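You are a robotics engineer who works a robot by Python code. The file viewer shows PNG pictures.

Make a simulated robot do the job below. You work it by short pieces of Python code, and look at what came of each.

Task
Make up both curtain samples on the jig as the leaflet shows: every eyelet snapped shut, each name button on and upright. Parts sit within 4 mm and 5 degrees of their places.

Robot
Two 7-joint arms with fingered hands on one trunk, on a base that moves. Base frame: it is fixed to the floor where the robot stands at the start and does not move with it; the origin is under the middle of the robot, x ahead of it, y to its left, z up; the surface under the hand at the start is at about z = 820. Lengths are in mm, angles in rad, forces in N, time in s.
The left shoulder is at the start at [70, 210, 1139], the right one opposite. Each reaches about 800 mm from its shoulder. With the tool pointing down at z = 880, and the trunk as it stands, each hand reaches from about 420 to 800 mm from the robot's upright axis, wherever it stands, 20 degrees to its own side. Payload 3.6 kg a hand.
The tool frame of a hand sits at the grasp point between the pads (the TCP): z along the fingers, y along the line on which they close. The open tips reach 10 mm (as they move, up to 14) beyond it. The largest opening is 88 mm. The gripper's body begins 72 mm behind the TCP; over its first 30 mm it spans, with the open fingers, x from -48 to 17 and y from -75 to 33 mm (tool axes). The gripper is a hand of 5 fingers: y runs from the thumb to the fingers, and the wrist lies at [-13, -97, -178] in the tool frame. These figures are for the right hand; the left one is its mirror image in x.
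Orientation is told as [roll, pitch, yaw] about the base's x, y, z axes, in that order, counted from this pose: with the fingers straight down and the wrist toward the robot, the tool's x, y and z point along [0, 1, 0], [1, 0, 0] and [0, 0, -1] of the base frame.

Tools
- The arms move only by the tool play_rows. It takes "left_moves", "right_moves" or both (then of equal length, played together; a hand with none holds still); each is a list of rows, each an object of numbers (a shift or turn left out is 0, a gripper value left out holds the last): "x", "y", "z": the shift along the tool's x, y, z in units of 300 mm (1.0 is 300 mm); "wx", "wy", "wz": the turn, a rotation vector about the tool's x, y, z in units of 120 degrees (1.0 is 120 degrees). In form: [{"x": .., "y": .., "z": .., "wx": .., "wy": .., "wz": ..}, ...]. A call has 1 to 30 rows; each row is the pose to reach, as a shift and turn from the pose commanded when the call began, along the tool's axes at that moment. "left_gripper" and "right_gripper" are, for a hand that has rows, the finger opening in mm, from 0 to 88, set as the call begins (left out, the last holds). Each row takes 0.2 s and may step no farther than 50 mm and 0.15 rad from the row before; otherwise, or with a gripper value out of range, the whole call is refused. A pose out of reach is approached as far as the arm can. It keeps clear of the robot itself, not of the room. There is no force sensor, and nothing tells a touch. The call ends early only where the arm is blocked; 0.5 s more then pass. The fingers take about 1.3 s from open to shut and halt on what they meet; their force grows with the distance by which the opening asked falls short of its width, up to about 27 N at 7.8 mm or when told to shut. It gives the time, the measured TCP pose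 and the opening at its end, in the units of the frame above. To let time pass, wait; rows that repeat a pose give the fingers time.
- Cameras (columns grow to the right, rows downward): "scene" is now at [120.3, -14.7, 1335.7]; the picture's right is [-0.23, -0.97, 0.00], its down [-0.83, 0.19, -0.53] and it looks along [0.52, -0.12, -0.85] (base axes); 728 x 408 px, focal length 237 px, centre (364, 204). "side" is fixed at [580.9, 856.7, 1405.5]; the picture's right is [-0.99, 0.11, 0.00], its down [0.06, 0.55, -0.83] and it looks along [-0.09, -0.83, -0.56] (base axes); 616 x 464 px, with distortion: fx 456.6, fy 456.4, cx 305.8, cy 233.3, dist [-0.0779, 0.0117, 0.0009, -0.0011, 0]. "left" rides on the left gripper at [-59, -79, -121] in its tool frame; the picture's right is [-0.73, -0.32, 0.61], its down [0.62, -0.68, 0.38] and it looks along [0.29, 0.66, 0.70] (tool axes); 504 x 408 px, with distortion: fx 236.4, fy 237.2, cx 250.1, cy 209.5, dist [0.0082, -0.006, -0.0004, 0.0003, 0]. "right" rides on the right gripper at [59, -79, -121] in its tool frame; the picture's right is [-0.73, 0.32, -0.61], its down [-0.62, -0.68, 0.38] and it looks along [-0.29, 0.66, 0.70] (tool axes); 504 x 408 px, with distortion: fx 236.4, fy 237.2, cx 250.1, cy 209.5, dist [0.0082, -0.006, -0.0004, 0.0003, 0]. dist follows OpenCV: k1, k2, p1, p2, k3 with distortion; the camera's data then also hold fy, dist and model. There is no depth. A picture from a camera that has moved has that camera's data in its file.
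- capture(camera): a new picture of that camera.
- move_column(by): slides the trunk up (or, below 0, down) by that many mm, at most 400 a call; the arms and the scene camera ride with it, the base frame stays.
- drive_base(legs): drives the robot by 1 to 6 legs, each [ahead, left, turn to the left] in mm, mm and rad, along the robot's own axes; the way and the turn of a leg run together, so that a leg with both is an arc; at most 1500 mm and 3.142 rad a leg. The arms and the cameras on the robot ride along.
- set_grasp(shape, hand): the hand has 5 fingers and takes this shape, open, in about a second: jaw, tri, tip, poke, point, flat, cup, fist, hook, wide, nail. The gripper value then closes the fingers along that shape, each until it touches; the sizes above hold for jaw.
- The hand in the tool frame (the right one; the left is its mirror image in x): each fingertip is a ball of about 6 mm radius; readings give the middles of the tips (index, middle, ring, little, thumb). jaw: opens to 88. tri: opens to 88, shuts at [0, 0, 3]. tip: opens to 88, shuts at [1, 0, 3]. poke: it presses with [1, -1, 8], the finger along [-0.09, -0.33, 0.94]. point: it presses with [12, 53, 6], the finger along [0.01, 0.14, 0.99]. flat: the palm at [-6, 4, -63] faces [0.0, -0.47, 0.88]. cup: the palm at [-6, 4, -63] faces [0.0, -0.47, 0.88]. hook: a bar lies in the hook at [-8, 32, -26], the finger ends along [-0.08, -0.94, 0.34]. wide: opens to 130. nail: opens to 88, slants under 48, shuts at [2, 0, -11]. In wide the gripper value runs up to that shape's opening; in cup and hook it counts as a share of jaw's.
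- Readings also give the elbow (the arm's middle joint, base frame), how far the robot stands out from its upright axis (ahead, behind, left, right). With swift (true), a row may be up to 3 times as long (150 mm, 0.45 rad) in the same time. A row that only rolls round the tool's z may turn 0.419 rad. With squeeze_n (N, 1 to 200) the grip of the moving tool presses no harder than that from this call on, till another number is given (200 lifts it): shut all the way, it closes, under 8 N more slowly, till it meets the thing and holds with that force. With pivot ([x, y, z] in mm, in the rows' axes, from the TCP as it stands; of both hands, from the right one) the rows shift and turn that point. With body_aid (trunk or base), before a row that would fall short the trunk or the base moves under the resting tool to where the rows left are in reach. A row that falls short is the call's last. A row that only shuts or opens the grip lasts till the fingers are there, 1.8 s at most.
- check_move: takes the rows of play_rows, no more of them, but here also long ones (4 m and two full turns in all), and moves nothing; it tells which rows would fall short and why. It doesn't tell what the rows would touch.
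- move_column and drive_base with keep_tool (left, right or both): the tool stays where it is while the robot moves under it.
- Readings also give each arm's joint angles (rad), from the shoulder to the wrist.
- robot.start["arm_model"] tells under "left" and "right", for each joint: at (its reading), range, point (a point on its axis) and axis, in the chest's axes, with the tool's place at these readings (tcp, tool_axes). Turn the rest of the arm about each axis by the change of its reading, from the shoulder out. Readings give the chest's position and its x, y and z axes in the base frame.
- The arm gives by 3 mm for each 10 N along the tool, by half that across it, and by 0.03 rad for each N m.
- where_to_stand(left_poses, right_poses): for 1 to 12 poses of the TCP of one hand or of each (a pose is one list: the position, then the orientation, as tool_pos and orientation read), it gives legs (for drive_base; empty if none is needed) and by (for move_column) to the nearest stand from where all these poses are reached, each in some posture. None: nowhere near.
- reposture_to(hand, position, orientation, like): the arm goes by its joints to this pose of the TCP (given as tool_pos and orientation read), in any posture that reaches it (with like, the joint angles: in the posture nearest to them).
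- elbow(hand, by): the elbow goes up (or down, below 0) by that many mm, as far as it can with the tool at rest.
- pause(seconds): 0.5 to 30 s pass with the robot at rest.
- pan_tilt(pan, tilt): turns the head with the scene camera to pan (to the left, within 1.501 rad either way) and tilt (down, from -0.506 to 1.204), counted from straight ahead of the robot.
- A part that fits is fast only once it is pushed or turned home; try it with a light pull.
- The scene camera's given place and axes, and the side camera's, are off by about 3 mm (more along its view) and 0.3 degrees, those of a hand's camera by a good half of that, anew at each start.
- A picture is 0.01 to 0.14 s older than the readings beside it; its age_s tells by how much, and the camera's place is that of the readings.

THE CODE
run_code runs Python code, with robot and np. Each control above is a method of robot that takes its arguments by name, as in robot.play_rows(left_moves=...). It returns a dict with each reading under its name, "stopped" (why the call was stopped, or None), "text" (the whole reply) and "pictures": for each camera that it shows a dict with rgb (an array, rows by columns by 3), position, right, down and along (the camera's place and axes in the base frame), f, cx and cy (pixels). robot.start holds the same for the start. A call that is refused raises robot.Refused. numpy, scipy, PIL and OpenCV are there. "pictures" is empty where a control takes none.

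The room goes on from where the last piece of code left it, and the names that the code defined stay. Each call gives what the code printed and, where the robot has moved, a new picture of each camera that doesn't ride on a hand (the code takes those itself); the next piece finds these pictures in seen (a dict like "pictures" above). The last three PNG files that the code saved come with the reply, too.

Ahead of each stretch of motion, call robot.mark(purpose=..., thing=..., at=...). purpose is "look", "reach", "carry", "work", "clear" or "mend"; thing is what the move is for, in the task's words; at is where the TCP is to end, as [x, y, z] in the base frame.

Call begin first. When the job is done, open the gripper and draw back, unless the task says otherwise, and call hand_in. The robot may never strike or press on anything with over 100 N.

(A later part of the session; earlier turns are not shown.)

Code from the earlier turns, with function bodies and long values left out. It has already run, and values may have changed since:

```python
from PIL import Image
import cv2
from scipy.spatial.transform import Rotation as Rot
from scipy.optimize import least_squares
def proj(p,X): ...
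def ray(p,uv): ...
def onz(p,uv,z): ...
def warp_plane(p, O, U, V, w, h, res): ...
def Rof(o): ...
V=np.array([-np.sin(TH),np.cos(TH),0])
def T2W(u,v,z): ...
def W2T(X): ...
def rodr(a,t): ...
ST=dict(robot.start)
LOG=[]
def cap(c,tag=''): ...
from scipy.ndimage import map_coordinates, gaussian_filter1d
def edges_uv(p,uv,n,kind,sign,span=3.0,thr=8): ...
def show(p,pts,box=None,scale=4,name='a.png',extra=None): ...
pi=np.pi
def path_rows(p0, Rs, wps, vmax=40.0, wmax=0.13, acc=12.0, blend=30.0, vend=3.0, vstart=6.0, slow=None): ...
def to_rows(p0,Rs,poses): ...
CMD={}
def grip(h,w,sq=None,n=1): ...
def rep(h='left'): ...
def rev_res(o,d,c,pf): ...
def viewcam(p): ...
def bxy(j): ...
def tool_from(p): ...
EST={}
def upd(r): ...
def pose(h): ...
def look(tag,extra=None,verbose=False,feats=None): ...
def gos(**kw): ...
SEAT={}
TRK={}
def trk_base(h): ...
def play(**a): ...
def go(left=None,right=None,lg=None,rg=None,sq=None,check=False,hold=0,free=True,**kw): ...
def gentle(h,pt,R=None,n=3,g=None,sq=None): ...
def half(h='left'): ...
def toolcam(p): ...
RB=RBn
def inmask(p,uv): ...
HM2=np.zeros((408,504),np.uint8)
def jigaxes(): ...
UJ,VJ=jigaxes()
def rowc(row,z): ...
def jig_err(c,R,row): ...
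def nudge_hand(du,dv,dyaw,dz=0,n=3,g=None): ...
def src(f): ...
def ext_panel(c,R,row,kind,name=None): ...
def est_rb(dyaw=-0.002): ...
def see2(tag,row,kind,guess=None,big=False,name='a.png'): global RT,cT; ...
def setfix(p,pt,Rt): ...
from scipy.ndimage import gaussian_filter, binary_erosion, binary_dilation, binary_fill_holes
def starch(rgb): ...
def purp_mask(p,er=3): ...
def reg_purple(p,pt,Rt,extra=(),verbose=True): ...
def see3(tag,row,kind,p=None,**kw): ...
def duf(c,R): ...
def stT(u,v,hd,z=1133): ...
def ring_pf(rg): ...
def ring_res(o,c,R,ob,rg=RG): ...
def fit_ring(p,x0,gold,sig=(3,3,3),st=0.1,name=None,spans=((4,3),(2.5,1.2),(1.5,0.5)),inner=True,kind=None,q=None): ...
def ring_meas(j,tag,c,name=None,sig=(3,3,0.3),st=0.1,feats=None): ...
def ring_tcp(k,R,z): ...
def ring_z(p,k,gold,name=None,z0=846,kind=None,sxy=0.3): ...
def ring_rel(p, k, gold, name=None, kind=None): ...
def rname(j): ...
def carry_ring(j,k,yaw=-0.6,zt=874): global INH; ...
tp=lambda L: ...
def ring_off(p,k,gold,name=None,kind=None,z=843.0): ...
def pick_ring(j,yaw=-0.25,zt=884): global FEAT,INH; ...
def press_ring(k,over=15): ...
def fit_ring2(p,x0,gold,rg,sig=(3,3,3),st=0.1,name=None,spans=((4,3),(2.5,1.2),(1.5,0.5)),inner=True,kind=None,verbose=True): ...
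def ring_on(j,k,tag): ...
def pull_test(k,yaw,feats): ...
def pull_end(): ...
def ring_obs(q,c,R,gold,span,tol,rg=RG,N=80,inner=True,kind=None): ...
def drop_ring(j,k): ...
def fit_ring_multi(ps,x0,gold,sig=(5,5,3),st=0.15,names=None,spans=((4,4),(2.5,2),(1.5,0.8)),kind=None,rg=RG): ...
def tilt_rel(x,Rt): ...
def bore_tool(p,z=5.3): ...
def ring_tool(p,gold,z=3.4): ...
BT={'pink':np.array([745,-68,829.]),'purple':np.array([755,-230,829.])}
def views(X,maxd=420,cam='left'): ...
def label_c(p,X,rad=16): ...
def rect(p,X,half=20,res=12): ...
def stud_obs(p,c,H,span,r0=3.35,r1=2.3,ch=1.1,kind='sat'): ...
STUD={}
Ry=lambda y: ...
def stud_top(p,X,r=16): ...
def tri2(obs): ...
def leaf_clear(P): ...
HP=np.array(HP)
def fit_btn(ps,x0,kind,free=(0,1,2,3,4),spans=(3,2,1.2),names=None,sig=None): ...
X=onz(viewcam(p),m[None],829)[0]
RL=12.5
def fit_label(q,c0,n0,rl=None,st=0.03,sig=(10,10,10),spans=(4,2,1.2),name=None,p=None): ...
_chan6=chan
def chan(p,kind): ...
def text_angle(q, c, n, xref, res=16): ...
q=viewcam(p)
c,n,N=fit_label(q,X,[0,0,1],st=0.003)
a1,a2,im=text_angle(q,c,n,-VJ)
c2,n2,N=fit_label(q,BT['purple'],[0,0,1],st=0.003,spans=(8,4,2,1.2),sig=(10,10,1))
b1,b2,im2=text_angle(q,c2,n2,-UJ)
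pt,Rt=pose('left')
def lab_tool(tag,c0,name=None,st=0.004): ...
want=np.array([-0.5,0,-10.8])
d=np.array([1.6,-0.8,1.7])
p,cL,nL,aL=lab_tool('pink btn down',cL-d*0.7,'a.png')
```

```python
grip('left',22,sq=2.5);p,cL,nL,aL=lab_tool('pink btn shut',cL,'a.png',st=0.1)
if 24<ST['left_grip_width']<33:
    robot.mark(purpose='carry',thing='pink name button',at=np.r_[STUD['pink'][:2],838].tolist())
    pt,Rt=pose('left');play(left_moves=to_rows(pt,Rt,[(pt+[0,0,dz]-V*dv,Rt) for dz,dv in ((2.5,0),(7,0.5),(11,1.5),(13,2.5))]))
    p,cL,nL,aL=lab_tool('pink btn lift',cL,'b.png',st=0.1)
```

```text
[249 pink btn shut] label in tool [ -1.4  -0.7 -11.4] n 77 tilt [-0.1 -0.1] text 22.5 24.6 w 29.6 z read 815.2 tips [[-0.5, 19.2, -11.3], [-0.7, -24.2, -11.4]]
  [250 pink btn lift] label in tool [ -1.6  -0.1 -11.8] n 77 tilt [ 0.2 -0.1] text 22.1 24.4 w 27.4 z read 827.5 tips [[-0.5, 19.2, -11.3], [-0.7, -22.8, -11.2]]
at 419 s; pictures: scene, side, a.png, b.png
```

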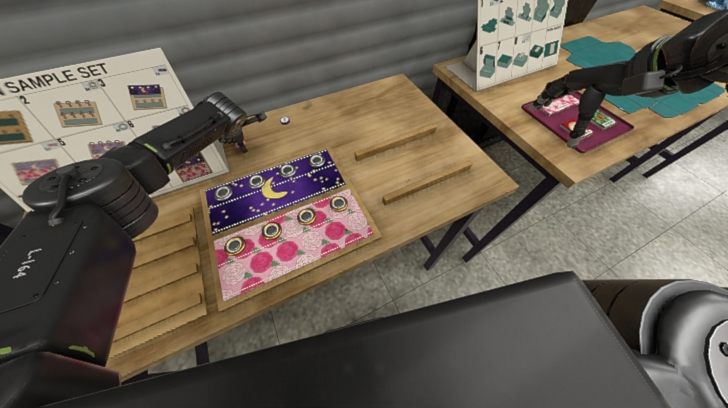

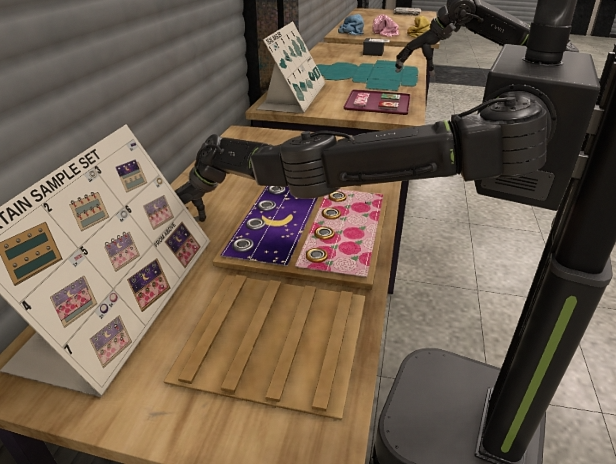

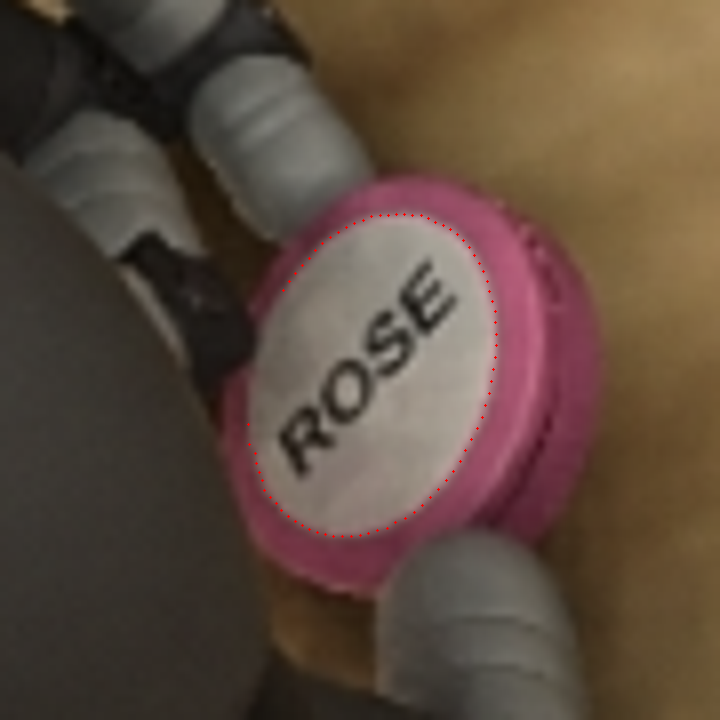

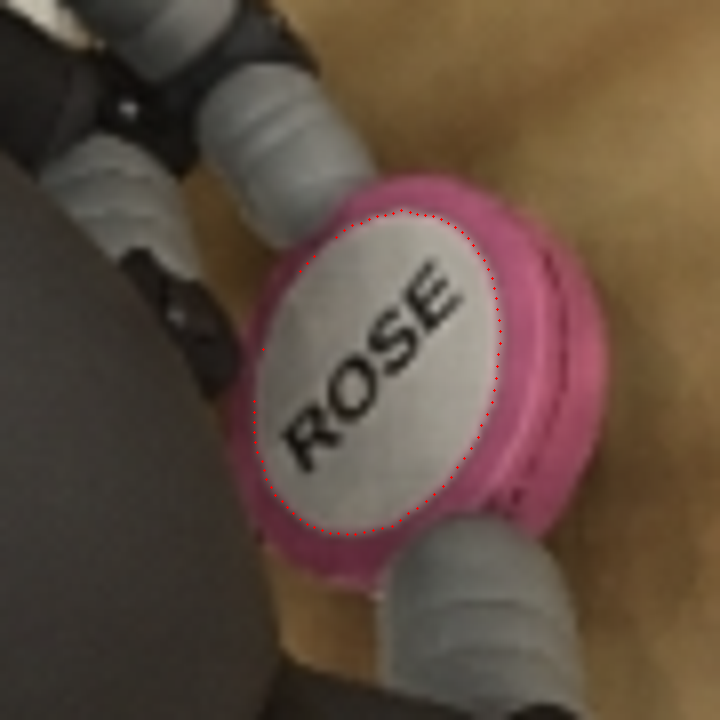

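```python
def texch(p,kind):
    a=p['rgb'].astype(float);g=np.log(a[...,1]+20);return gaussian_filter(g,0.7)-gaussian_filter(g,7)
def texmask(p,kind):
    a=p['rgb'].astype(float)
    if kind=='purple': m=purp_mask(p,2)
    else:
        m=((a[...,0]>a[...,1]+8)&(a[...,2]>a[...,1]-4)&(a[...,0]>70))|((a[...,1]>a[...,0]+15))|((a.min(2)>150));m=binary_erosion(cv2.morphologyEx(m.astype(np.uint8),cv2.MORPH_CLOSE,np.ones((5,5),np.uint8))>0,iterations=2)
    m=m&~binary_dilation(HM2>0,iterations=2);m[190:345,215:325]=False;return m
def reg_tex(p,ref,kind,pt,Rt,rad=90,zp=840.7,sp=(2.,2.,1.2),name=None):
    setfix(p,pt,Rt);q=viewcam(p);qr=viewcam(ref);S=texch(p,kind);M=texmask(p,kind);Sr=texch(ref,kind);Mr=texmask(ref,kind);row=0 if kind=='purple' else 1
    aa,bb=np.meshgrid(np.arange(20,167,0.7),np.arange(-107,30,0.7));X=rowc(row,zp)+aa.reshape(-1,1)*-VJ+bb.reshape(-1,1)*UJ;st=STUD[kind];d=np.linalg.norm(X[:,:2]-st[:2],axis=1);k=(d<rad)&(d>7)
    for j in range(4): k&=np.linalg.norm(X[:,:2]-bxy(SEAT[4*row+j]),axis=1)>33
    def ins(q,M,X):
        uv=proj(q,X);dd=(X-q['position']);fr=dd@np.array(q['along'])>0.55*np.linalg.norm(dd,axis=1)
        ok=fr&(uv[:,0]>5)&(uv[:,0]<M.shape[1]-6)&(uv[:,1]>5)&(uv[:,1]<M.shape[0]-6);ok[ok]=M[uv[ok,1].astype(int),uv[ok,0].astype(int)];return ok
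    k&=ins(qr,Mr,X)&ins(q,M,X);X=X[k];uv=proj(qr,X)
    def mk(x):
        p2=dict(p);setfix(p2,pt+x[:3],Rot.from_rotvec(x[3:6]*1e-3).as_matrix()@Rt);return p2
    x=np.r_[np.zeros(6),1]
    for sg in (3,1.5,0.5):
        Ss=gaussian_filter(S,sg);Rs=map_coordinates(gaussian_filter(Sr,sg),[uv[:,1],uv[:,0]],order=1)
        def F(x):
            w=proj(viewcam(mk(x)),X);return np.r_[(map_coordinates(Ss,[w[:,1],w[:,0]],order=1)*x[6]-Rs)/0.35,x[:3]/sp,x[3:6]/3.5,(x[6]-1)/0.05]
        s=least_squares(F,x,x_scale=[1,1,1,3,3,3,.1],loss='soft_l1');x=s.x
    p2=mk(x);w=proj(viewcam(p2),X);cc=np.corrcoef(map_coordinates(Ss,[w[:,1],w[:,0]],order=1),Rs)[0,1];pt2,Rt2=tool_from(p2)
    m=stud_top(ref,st);sr=onz(qr,m[None],843.6)[0];o=Rt2.T@(sr-pt2)
    print('  reg n',len(X),'corr %.2f'%cc,'dx',x[:6],'ref stud',W2T(sr)[:2],'stud in tool',np.round(o,2))
    return pt2,Rt2,sr,o
l=dict(LOG[243]);pt_,Rt_=tool_from(l);m=stud_top(l,STUD['pink']);print('direct',Rt_.T@(onz(viewcam(l),m[None],843.6)[0]-pt_))
for r_ in (213,236,223,239): reg_tex(l,LOG[r_],'pink',pt_+[1,-1,0],Rt_)
INB=cL.copy();RKs=rodr([0,0,1],-np.radians(24.3))@Rof(ST['left_orientation']);tgt=np.r_[STUD['pink'][:2],855.3]-RKs@INB
half();p0,R0_=pose('left');Rm=lambda f:rodr([0,0,1],-np.radians(24.3)*f)@R0_
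path=[(T2W(722,180,855),R0_),(T2W(600,135,857),Rm(0.3)),(np.r_[tgt[:2],854],RKs),(tgt,RKs)]
pr=path_rows(p0,R0_,path,blend=25,vmax=42,acc=8,vend=3,vstart=4);print(pr[0],[round(float(leaf_clear(a+HP@R_.T).min())) for a,R_ in pr[1](pr[0])][:8])
print(go(check=True,left=path,blend=25,vmax=42,acc=8,vend=3,vstart=4)['text'][:300])
```

```text
direct [-103.5  -13.3   34.9]
  reg n 11648 corr 0.95 dx [-0.2  2.3 -0.5 -1.2  0.  11.6] ref stud [334.5  19.4] stud in tool [-103.4  -13.5   34.4]
  reg n 14666 corr 0.96 dx [-0.2  0.4 -0.8  0.7 -0.4 -2.2] ref stud [334.   18.6] stud in tool [-103.4  -13.5   34. ]
  reg n 12339 corr 0.94 dx [-0.3  2.4 -0.3 -1.2  0.4 12.7] ref stud [334.6  19.2] stud in tool [-103.4  -13.3   34.6]
  reg n 19454 corr 0.98 dx [-0.8  1.3  0.3 -1.1  2.3 -0.6] ref stud [333.5  18.4] stud in tool [-103.8  -12.9   35.4]
16 [11, 14, 20, 27, 45, 75, 107, 141]
every row is in reach
left fingertips at the last pose, as now bent (base frame): [[337.0, -105.0, 852.0], [321.0, -88.0, 886.0], [326.0, -76.0, 892.0], [330.0, -67.0, 898.0], [301.0, -85.0, 852.0]]
at 419 s; pictures: scene, side
```

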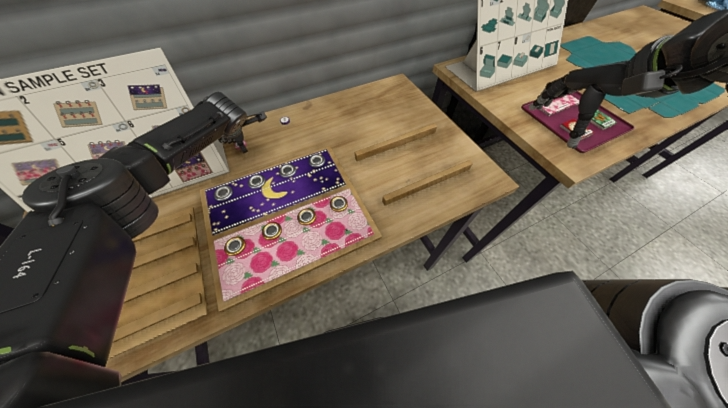

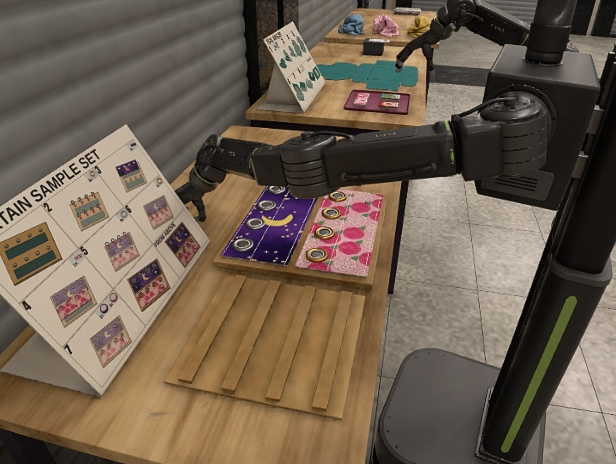

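```python
STUD['pink']=T2W(333.6,18.6,843.6);tgt=np.r_[STUD['pink'][:2],855.3]-RKs@INB;path[2]=(np.r_[tgt[:2],854],RKs);path[3]=(tgt,RKs)
go(left=path,blend=25,vmax=42,acc=8,vend=3,vstart=4)
def btn_over(tag,kind,refs,name='a.png'):
    global cL,nL
    p,cL,nL,aL=lab_tool(tag,cL,None,st=0.1);pt0=np.array(ST['left_tool_pos'])+RB;Rt0=Rof(ST['left_orientation']);out=[]
    for r_ in refs: out.append(reg_tex(dict(p),LOG[r_],kind,pt0,Rt0))
    pt,Rt,sr,o=out[0];o=np.mean([a[3] for a in out],0);EST['left']=(pt,Rt);bot=cL-nL*9;e=Rt@(bot-o)
    a1,a2,im=text_angle(toolcam(p),cL,nL,Rt.T@-VJ);print('  button foot - stud top (u,v,z)',np.round([e@UJ,e@VJ,e[2]],2),'text %.1f %.1f'%tuple(np.degrees([a1,a2])),'tilt',np.degrees(np.cross([0,0,1],Rt@nL))[:2])
    if name: show(p,None,None,2,name)
    return p,pt,Rt,e,a2
p,pt,Rt,e,a2=btn_over('pink btn over','pink',(239,236));rep()
```

```text
[251 pink btn over] label in tool [ -2.1  -0.1 -11.9] n 90 tilt [0.3 0.7] text -1.4 0.3 w 27.4 z read 841.4 tips [[-0.5, 19.2, -11.3], [-0.7, -22.8, -11.2]]
  reg n 4414 corr 0.78 dx [-0.5 -2.1  1.5 -0.4  0.1  0.6] ref stud [333.5  18.4] stud in tool [-2.3  1.1  1.1]
  reg n 1298 corr 0.97 dx [ 0.9 -1.7  0.7 -0.3 -0.2 -1.6] ref stud [334.   18.6] stud in tool [-3.   0.6  0.3]
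  button foot - stud top (u,v,z) [-1.1  0.1  3.6] text -1.4 0.4 tilt [ 0.7 -0.1]
left t=422.5 pos [319.7 -94.5 844.9] T [332.8  20.8 844.9] ori [0.061, -0.008, -0.525] w 27.4 tips [[-0.5, 19.2, -11.3], [6.3, -3.6, -44.6], [-0.7, -22.8, -11.2]] err [-1.3  0.5  1.2]
at 422 s; pictures: scene, side, a.png
```

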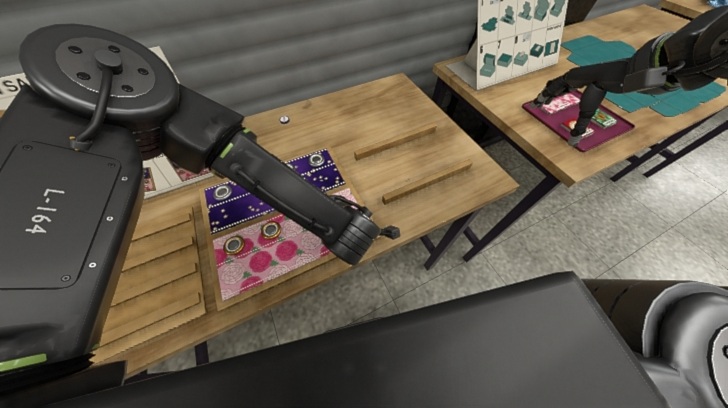

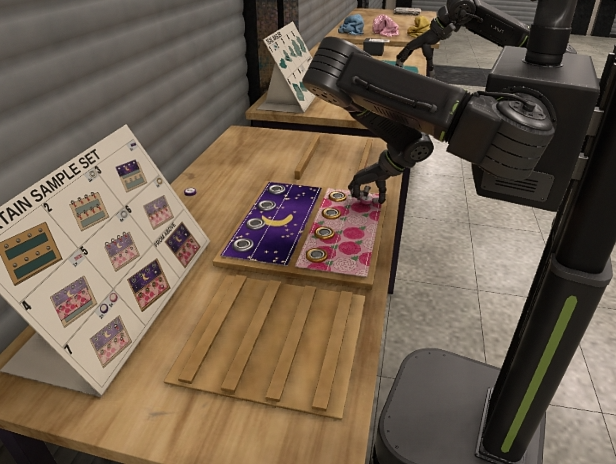

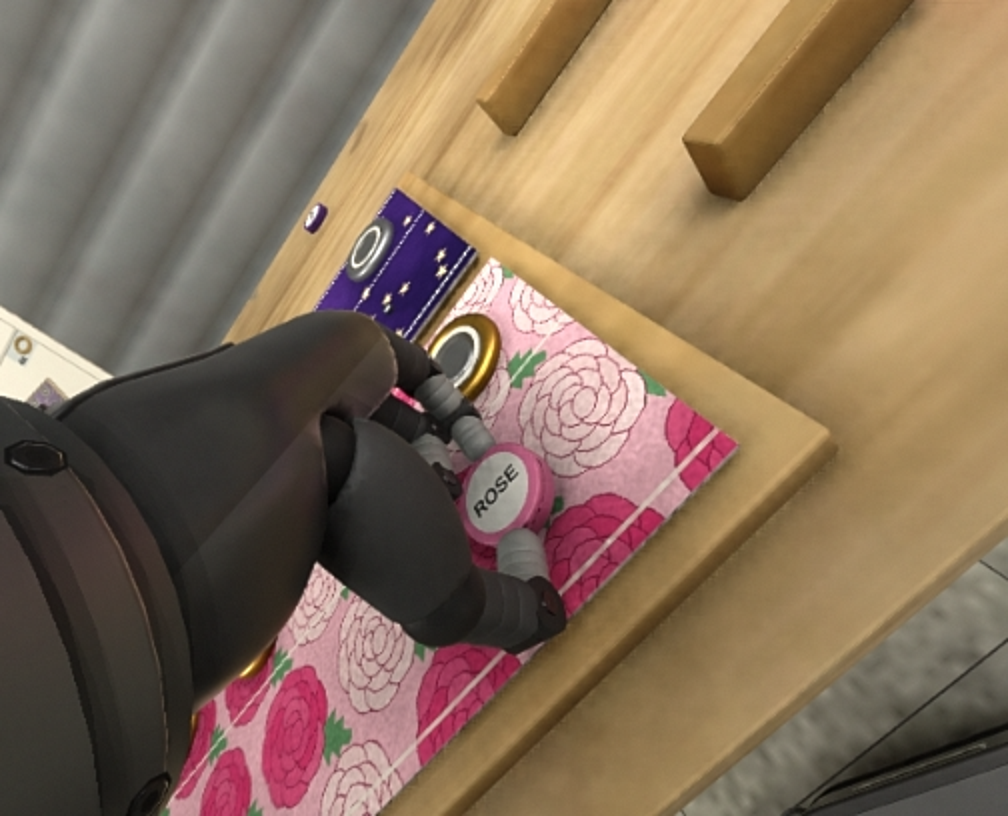

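```python
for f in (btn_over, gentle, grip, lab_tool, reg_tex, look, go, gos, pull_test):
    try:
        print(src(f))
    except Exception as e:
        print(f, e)
print(pose('left'))
```

```text
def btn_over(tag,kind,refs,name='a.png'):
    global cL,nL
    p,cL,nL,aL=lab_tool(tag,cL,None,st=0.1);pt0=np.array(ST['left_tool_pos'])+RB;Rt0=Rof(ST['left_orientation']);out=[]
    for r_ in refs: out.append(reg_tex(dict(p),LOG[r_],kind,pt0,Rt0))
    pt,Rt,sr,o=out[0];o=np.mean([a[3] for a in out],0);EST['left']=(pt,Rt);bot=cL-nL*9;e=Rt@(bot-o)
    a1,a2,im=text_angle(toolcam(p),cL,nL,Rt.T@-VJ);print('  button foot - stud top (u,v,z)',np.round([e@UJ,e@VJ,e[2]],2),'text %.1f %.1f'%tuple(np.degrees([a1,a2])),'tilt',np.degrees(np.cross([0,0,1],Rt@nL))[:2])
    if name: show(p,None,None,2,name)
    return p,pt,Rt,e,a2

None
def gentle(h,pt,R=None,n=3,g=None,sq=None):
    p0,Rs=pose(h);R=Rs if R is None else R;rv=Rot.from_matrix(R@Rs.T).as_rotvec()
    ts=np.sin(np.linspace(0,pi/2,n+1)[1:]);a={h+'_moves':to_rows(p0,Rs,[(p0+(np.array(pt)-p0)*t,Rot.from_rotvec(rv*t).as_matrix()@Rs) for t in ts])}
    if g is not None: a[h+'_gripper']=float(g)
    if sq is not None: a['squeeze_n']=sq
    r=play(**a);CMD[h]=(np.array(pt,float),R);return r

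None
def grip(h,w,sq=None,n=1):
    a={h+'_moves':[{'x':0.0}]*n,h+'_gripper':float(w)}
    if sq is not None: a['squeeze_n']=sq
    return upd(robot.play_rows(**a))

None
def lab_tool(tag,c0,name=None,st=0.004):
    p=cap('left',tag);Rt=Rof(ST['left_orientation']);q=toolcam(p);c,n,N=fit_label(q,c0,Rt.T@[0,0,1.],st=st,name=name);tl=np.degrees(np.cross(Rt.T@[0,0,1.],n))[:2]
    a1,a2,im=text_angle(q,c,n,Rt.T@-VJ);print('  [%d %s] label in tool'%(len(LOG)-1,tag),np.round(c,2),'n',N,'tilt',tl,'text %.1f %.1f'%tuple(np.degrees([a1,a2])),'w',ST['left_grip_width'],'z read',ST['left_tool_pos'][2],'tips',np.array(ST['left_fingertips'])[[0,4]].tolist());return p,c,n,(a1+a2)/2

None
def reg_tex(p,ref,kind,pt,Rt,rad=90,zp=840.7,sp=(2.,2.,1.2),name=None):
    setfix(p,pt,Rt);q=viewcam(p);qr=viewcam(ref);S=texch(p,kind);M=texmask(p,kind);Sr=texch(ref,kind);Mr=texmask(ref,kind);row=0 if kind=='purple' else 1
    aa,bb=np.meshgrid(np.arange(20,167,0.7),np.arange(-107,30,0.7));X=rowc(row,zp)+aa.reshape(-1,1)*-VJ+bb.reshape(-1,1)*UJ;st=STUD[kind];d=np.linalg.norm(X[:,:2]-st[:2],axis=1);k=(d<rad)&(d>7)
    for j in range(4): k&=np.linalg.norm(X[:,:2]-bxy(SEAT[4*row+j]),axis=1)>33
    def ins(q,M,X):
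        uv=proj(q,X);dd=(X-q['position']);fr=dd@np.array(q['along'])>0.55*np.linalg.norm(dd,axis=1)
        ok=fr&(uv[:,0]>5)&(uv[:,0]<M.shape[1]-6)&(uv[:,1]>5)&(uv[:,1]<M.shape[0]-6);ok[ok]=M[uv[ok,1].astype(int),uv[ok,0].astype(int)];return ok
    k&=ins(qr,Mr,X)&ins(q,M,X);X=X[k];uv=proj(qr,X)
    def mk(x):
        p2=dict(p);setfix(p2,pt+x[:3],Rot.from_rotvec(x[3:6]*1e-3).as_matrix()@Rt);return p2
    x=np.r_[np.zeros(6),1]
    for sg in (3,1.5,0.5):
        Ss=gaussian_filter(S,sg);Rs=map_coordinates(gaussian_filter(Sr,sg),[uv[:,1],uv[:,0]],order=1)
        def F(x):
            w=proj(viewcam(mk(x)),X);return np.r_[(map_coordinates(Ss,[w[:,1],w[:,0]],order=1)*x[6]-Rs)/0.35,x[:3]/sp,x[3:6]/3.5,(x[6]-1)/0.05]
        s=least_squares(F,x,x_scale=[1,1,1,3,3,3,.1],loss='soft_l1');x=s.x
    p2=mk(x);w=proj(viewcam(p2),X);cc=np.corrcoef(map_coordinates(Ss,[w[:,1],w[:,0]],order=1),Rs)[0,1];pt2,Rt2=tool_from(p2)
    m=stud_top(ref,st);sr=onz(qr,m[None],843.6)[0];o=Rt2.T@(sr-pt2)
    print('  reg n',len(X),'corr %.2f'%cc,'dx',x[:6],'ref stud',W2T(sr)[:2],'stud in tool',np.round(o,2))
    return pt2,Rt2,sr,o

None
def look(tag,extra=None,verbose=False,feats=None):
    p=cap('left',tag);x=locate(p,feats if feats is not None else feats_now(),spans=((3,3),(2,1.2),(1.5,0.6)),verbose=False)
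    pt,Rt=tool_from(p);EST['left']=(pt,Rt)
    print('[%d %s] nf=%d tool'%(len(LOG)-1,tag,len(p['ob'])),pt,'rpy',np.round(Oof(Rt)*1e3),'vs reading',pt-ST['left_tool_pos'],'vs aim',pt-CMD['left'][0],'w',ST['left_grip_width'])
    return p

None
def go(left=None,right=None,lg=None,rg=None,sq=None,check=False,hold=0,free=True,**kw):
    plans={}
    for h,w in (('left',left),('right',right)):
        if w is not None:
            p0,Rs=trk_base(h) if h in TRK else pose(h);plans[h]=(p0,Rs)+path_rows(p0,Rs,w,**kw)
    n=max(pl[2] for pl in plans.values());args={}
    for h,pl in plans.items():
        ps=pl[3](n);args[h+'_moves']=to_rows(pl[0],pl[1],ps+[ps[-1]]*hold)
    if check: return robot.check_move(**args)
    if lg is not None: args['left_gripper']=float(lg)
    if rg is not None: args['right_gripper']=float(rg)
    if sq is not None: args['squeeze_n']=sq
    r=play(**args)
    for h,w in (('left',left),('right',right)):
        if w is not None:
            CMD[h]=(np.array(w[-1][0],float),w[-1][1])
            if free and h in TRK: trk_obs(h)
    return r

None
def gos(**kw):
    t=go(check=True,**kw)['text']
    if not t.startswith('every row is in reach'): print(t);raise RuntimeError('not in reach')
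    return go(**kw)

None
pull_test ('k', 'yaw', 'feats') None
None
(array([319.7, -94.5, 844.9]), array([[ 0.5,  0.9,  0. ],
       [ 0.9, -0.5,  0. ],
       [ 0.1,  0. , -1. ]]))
at 422 s; pictures: none, as the robot has not moved
```

```python
p,pt,Rt,e,a2=btn_over('pinkover2','pink',(239,236))
print(CMD['left'][0], pose('left')[0], W2T(pt))
```

```text
[252 pinkover2] label in tool [ -2.1  -0.1 -12. ] n 90 tilt [0.3 0.6] text -1.4 0.2 w 27.4 z read 841.4 tips [[-0.5, 19.2, -11.3], [-0.7, -22.8, -11.2]]
  reg n 4414 corr 0.78 dx [-0.5 -2.1  1.5 -0.3 -0.1  0.7] ref stud [333.5  18.4] stud in tool [-2.3  1.1  1.1]
  reg n 1298 corr 0.97 dx [ 0.9 -1.7  0.7 -0.3 -0.1 -1.6] ref stud [334.   18.6] stud in tool [-3.   0.6  0.3]
  button foot - stud top (u,v,z) [-1.1  0.1  3.7] text -1.4 0.3 tilt [ 0.7 -0. ]
[321.  -95.1 843.6] [319.7 -94.5 844.9] [332.8  20.8 844.9]
at 422 s; pictures: a.png
```

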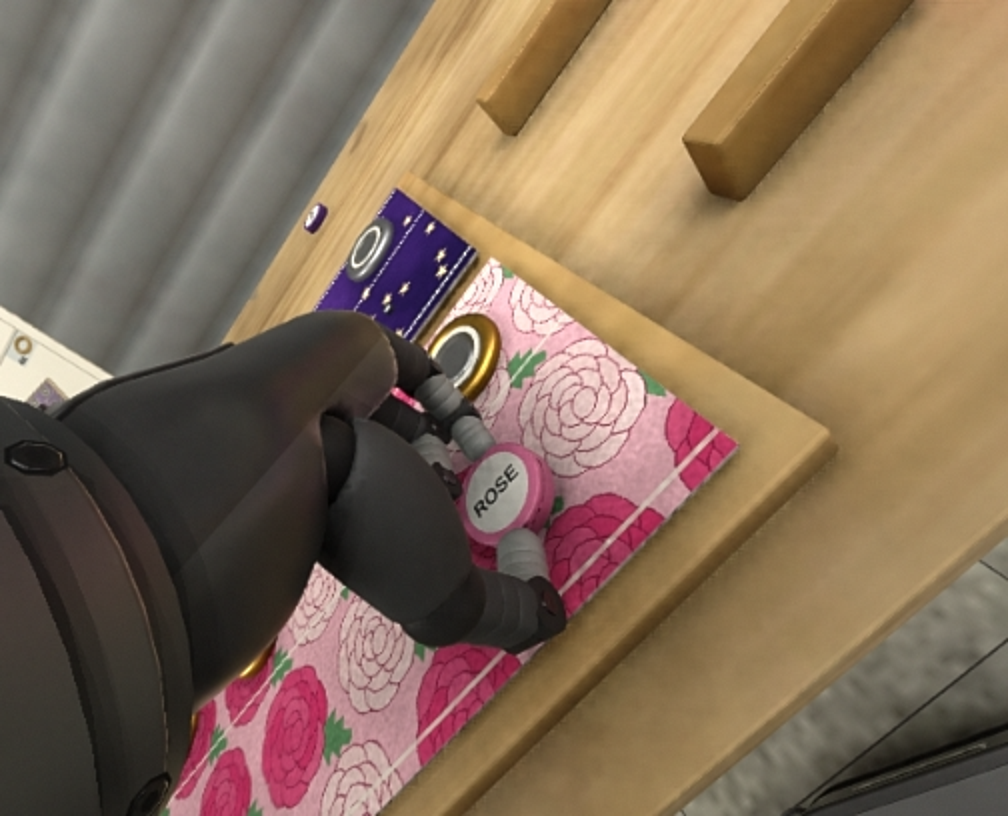

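```python
p0,R0=pose('left')
tg=p0+UJ*1.2-VJ*0.1+[0,0,-6.6]
robot.mark(purpose='carry',thing='pink name button',at=[float(v) for v in tg])
play(left_moves=to_rows(p0,R0,[(p0+UJ*1.2+[0,0,-1.8],R0),(p0+UJ*1.2+[0,0,-4.5],R0),(tg,R0)]));CMD['left']=(tg,R0)
p,pt,Rt,e,a2=btn_over('pinkdown','pink',(239,236))
print(W2T(pt))
```

```text
[253 pinkdown] label in tool [ -1.9  -0.2 -12.2] n 90 tilt [1.4 3.7] text -31.6 -30.0 w 27.4 z read 835.6 tips [[-0.5, 19.2, -11.3], [-0.7, -22.8, -11.2]]
  reg n 2587 corr 0.11 dx [ 3.6 -1.8  0.4 -0.   0.2  0.1] ref stud [333.5  18.4] stud in tool [-5.2 -1.7 -6.2]
  reg n 1915 corr 0.20 dx [ 3.3  2.2 -2.6  0.1 -0.2 -0.6] ref stud [334.   18.6] stud in tool [-6.   2.1 -9.4]
  button foot - stud top (u,v,z) [ 1.9  3.2 -4.2] text -31.6 -30.0 tilt [ 3.1 -2.5]
[338.5  21.8 838. ]
at 423 s; pictures: scene, side, a.png
```

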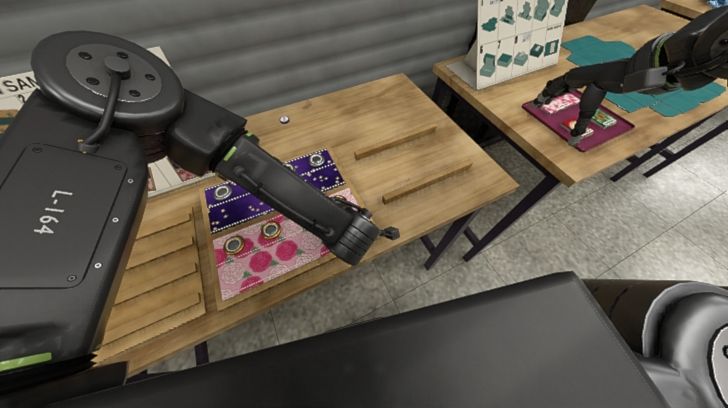

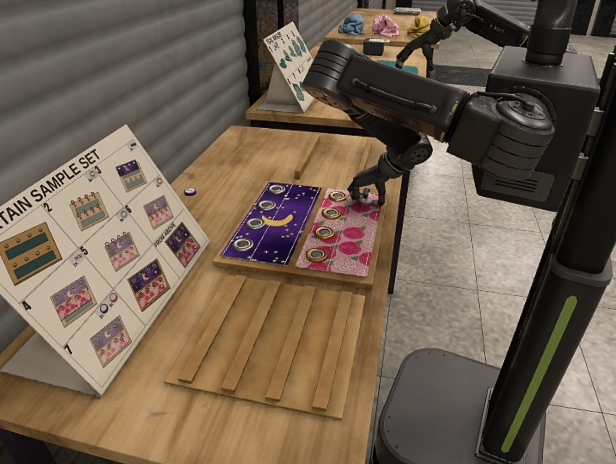

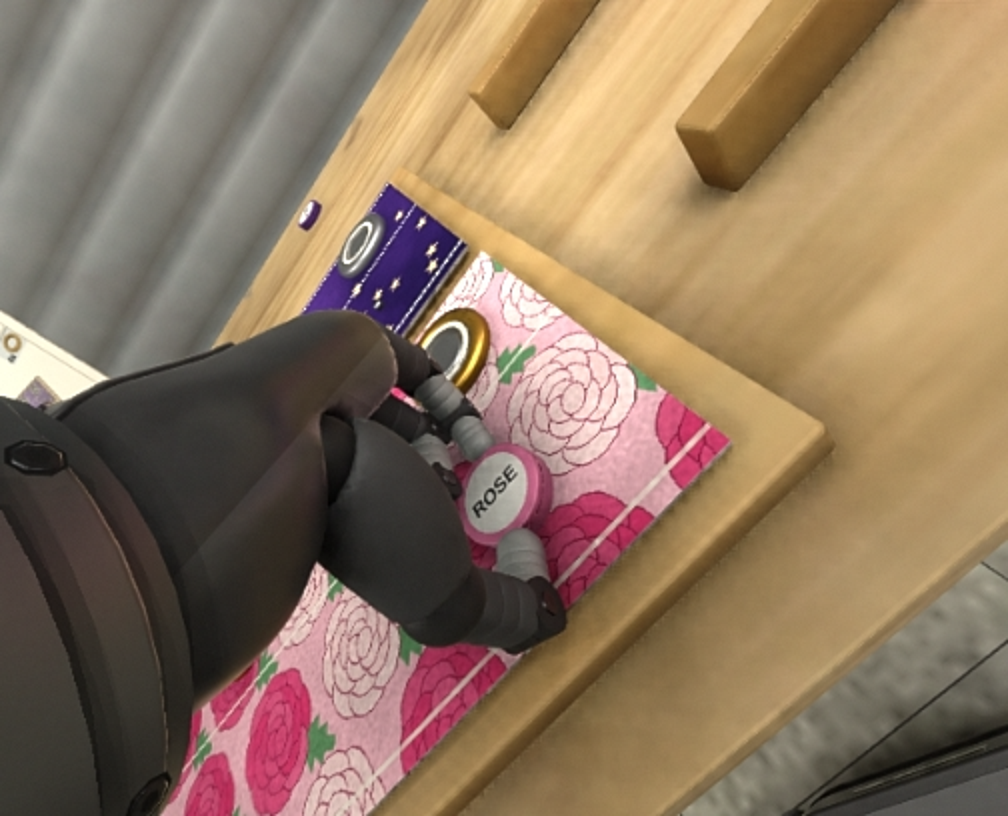

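```python
R0=np.array([[0,1,0],[1,0,0],[0,0,-1.]])
EST.clear()
cL=np.array([-2.0,-0.1,-12.])
p,pt,Rt,e,a2=btn_over('pinkdown2','pink',(239,236))
print(W2T(pt), ST['left_orientation'], ST['left_tool_pos'])
print(TRK['left']['C'], TRK['left']['obs'][-1])
```

```text
[254 pinkdown2] label in tool [ -1.9  -0.2 -12.2] n 90 tilt [0.  0.5] text -1.5 0.1 w 27.4 z read 835.6 tips [[-0.5, 19.2, -11.3], [-0.7, -22.8, -11.2]]
  reg n 5033 corr 0.76 dx [-1.5 -1.8  1.   0.2  1.4 -0.9] ref stud [333.5  18.4] stud in tool [-1.4  0.2 -5.2]
  reg n 1288 corr 0.96 dx [-0.1 -1.3  0.  -1.2 -0.1 -1.9] ref stud [334.   18.6] stud in tool [-2.1 -0.3 -6.1]
  button foot - stud top (u,v,z) [-0.3 -0.4 -2.5] text -1.5 0.1 tilt [ 0.5 -0.2]
[333.6  20.1 838.5] [0.06, -0.009, -0.524] [321.9, -94.6, 835.6]
(array([326. , -97.4, 835.6]), array([[ 0.5,  0.9,  0. ],
       [ 0.9, -0.5,  0. ],
       [ 0. ,  0. , -1. ]])) ((array([324.9, -96.8, 842.2]), array([[ 0.5,  0.9,  0. ],
       [ 0.9, -0.5,  0. ],
       [ 0. ,  0. , -1. ]])), (array([320.2, -92.4, 843.4]), array([[ 0.5,  0.9,  0. ],
       [ 0.9, -0.5,  0. ],
       [ 0.1,  0. , -1. ]])), 1.0)
at 423 s; pictures: a.png
```

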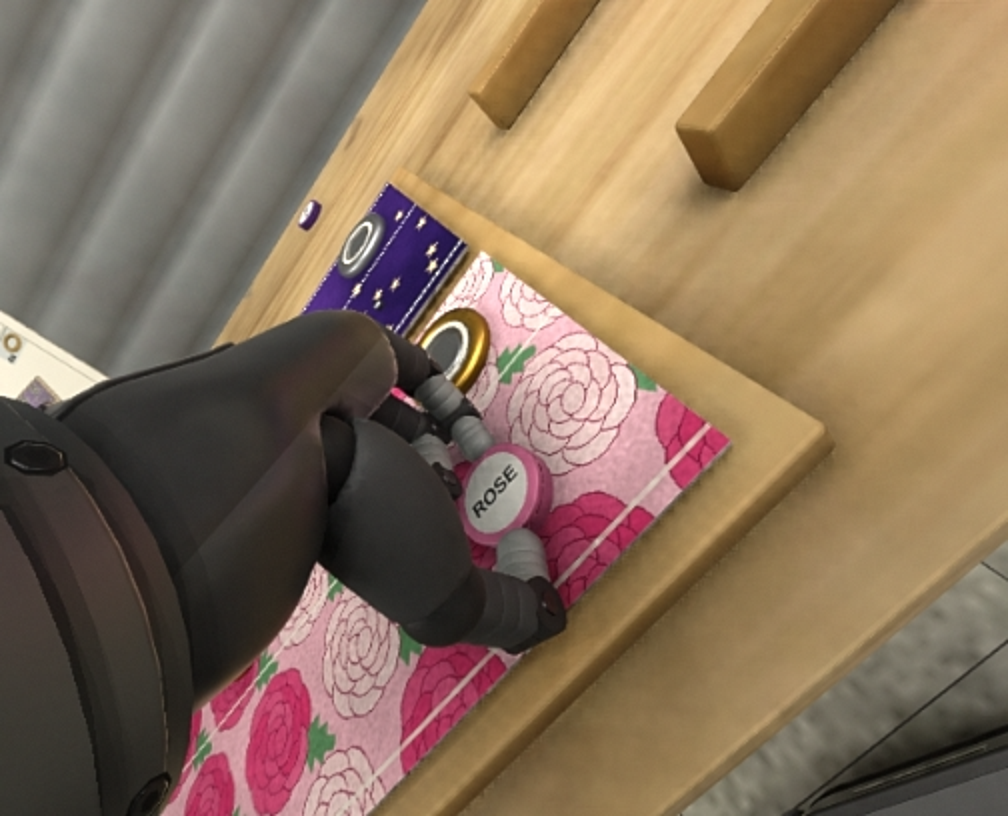

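```python
pA,RA=pose('left')
robot.mark(purpose='clear',thing='pink name button',at=[float(v) for v in pA+[0,0,34]])
grip('left',42,n=2)
EST['left']=(pA,RA)
p,c_,n_,a_=lab_tool('pinkrel',cL,None,st=0.1)
```

```text
[255 pinkrel] label in tool [ -1.4  -0.1 -11.8] n 89 tilt [-0.3  0. ] text -0.9 1.2 w 41.1 z read 835.4 tips [[-1.3, 25.2, -11.5], [0.5, -25.5, -11.3]]
at 425 s; pictures: scene, side
```

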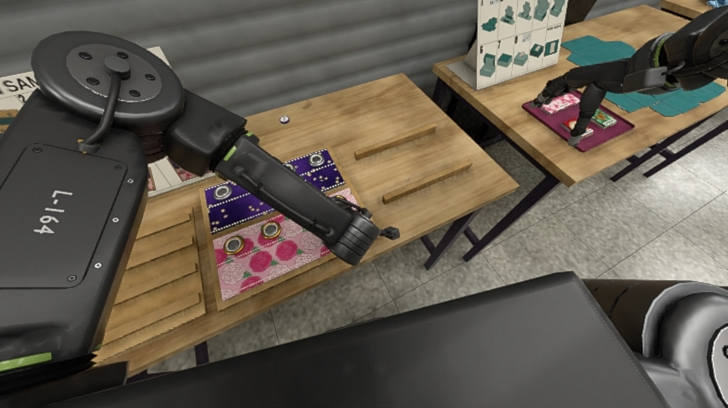

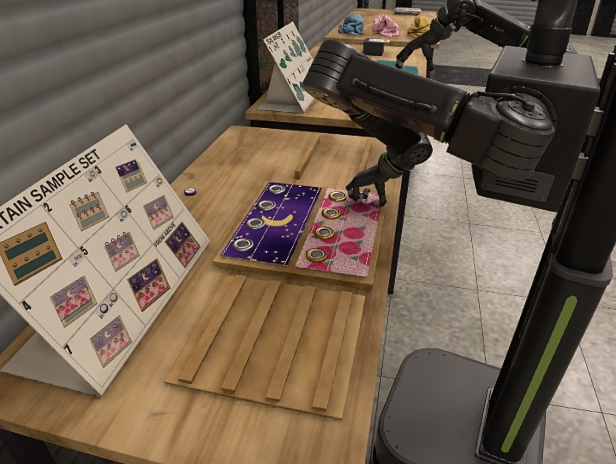

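```python
pA,RA=pose('left');BTN={'pink':pA+RA@c_};print(W2T(BTN['pink']))
tg=np.r_[BTN['pink'][:2],0]-np.r_[(RA@[-1,-1,8.])[:2],0]+[0,0,872]
robot.mark(purpose='reach',thing='pink name button',at=[float(v) for v in tg])
gos(left=[(pA+[0,0,16],RA),(tg,RA)],vmax=20)
upd(robot.set_grasp(shape='poke',hand='left'))
print(ST['left_fingertips'],ST['left_grip_width'],ST['left_tool_pos'])
p=cap('left','poke');show(p,None,None,2,'a.png')
```

```text
[333.1  18.  850.2]
[[-1.2, 4.0, 4.1], [7.6, -3.0, -35.6], [20.8, -6.0, -41.8], [33.2, -7.6, -44.6], [-9.0, 0.8, -33.4]] 0.1 [319.9, -99.9, 869.9]
at 428 s; pictures: scene, side, a.png
```

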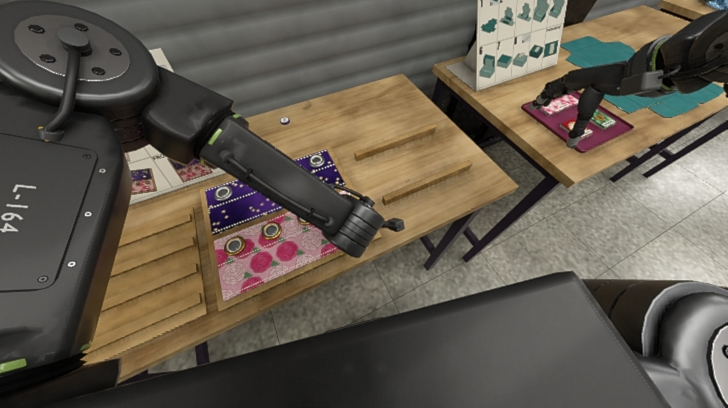

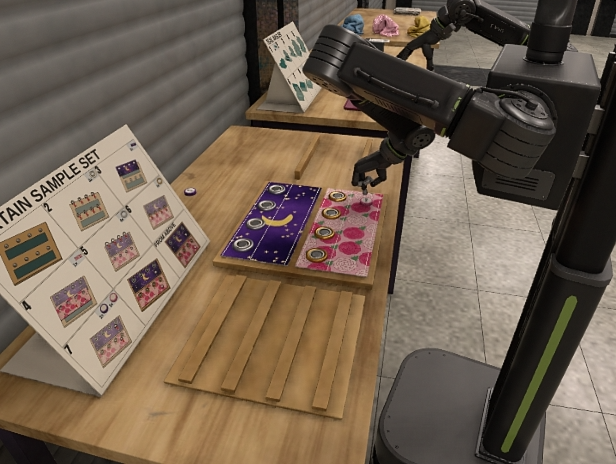

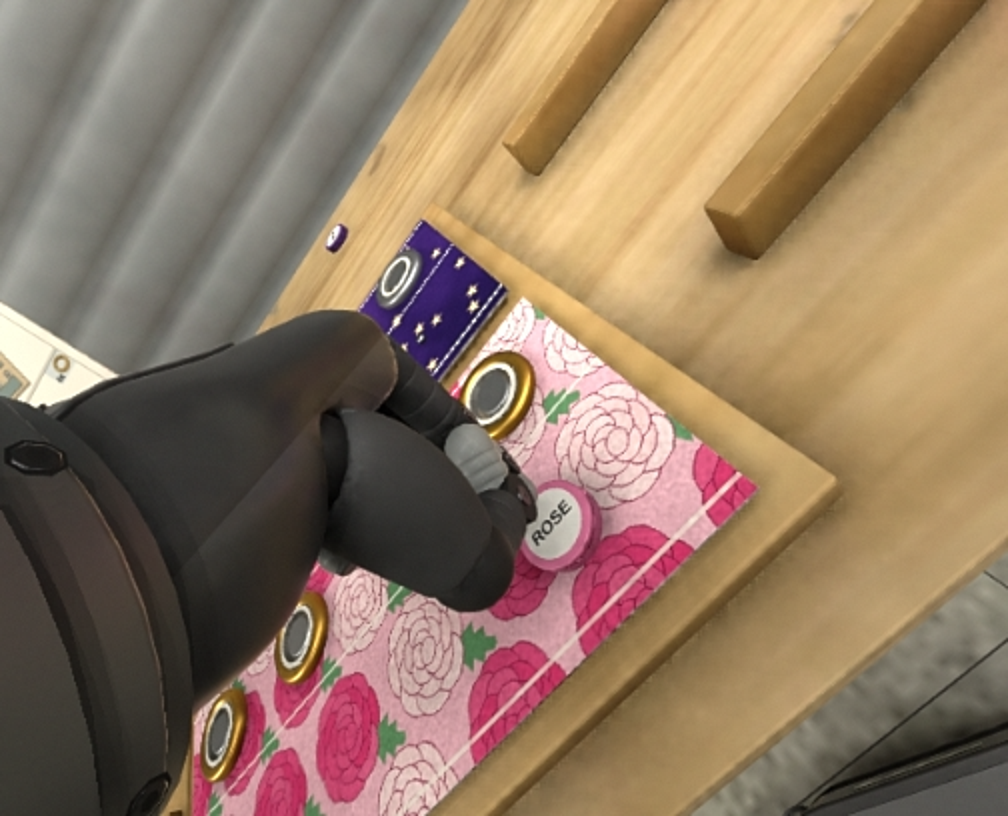

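```python
Rt=Rof(ST['left_orientation']);pt=np.array(ST['left_tool_pos'])+RB
c0=Rt.T@(BTN['pink']-pt);print(c0)
p,c1,n1,a1=lab_tool('poke2',c0,'a.png',st=0.02)
pt2,Rt2,sr,o=reg_tex(dict(p),LOG[239],'pink',pt,Rt);print(W2T(pt2+Rt2@c1))
pt2,Rt2,sr,o=reg_tex(dict(p),LOG[236],'pink',pt,Rt);print(W2T(pt2+Rt2@c1))
tip=np.array(ST['left_fingertips'][0]);d=Rt@(c1-tip);print('label - tip',d@UJ,d@VJ,d[2])
```

```text
[-0.2 -1.7 21.7]
  [257 poke2] label in tool [-0.1 -0.8 22.1] n 68 tilt [ 0.  -0.1] text -38.7 -40.7 w 0.1 z read 869.9 tips [[-1.2, 4.0, 4.1], [-9.0, 0.8, -33.4]]
  reg n 2862 corr 0.75 dx [-1.4 -0.   1.1  0.3  0.4 -0.8] ref stud [333.5  18.4] stud in tool [ 0.5 -0.2 29.5]
[332.7  17.5 850.9]
  reg n 1474 corr 0.98 dx [ 0.2  0.5 -0.3  0.3 -0.3 -1.1] ref stud [334.   18.6] stud in tool [-0.3 -0.9 28. ]
[334.   18.5 849.5]
label - tip -4.189282434779605 3.016170264151019 -17.931090899219537
at 428 s; pictures: a.png
```

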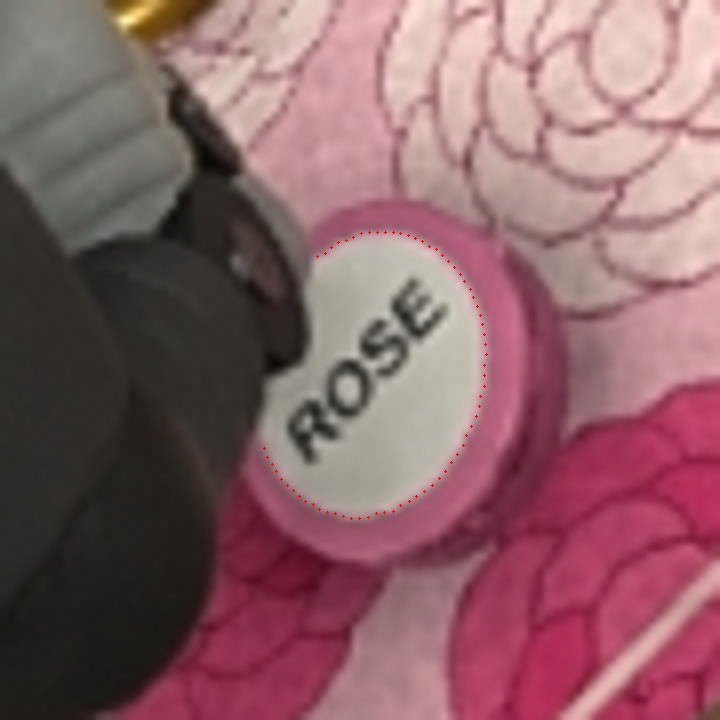

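```python
r=robot.capture(camera='left');print(r['text'][:900]);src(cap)
```

```text
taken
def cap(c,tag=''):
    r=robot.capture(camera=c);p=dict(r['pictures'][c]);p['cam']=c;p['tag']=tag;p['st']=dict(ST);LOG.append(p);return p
at 428 s; pictures: none, as the robot has not moved
```

```python
tipg=np.array([-1.2,3.0,3.8]);d=Rt@(c1-tipg);EST['left']=(pt,Rt)
tg=pt+[d[0],d[1],d[2]+6+3]
robot.mark(purpose='reach',thing='pink name button',at=[float(v) for v in tg])
gentle('left',tg,n=2)
tip=np.array(ST['left_fingertips'][0]);print(tip,ST['left_tool_pos'])
Rt=Rof(ST['left_orientation']);pt1=np.array(ST['left_tool_pos'])+RB
c2=Rt.T@(pt+Rt@c1-pt1);d=Rt@(c2-tip);print('label - tip',d@UJ,d@VJ,d[2])
```

```text
[-3.5 -2.4  1.9] [318.5, -94.3, 861.0]
label - tip 5.769174938192776 -0.5367084421181509 -11.031532296312877
at 429 s; pictures: scene, side
```

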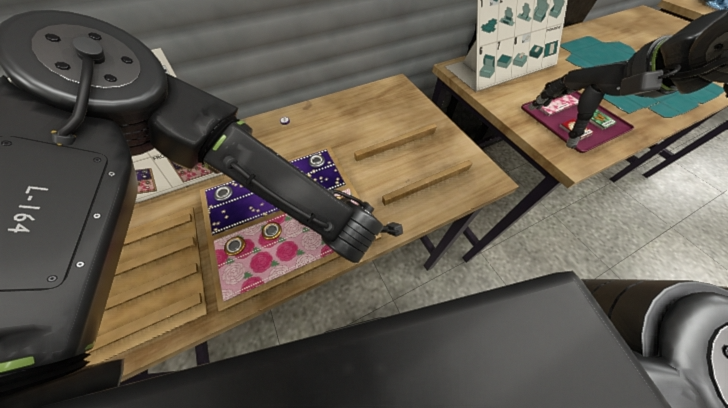

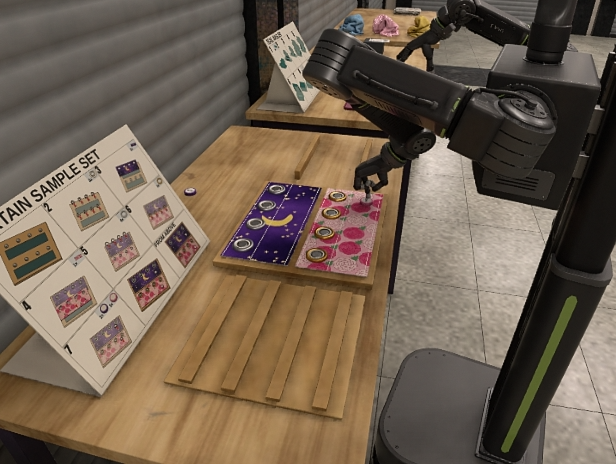

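```python
EST['left']=(pt1,Rt);tc=pt1+[d[0],d[1],d[2]+6]
robot.mark(purpose='work',thing='pink name button',at=[float(v) for v in tc+[0,0,-12]])
play(left_moves=to_rows(pt1,Rt,[(tc+[0,0,2.5],Rt),(tc+[0,0,-1],Rt),(tc+[0,0,-5],Rt),(tc+[0,0,-9],Rt),(tc+[0,0,-12],Rt)]))
print(tc,np.array(ST['left_tool_pos'])+RB,ST['left_fingertips'][0],ST['left_orientation'])
p=cap('left','pinkpress');show(p,None,None,2,'a.png')
```

```text
[323.7 -95.9 858. ] [324.  -95.5 856.5] [-2.2, -4.4, 1.4] [0.053, -0.018, -0.524]
at 431 s; pictures: scene, side, a.png
```

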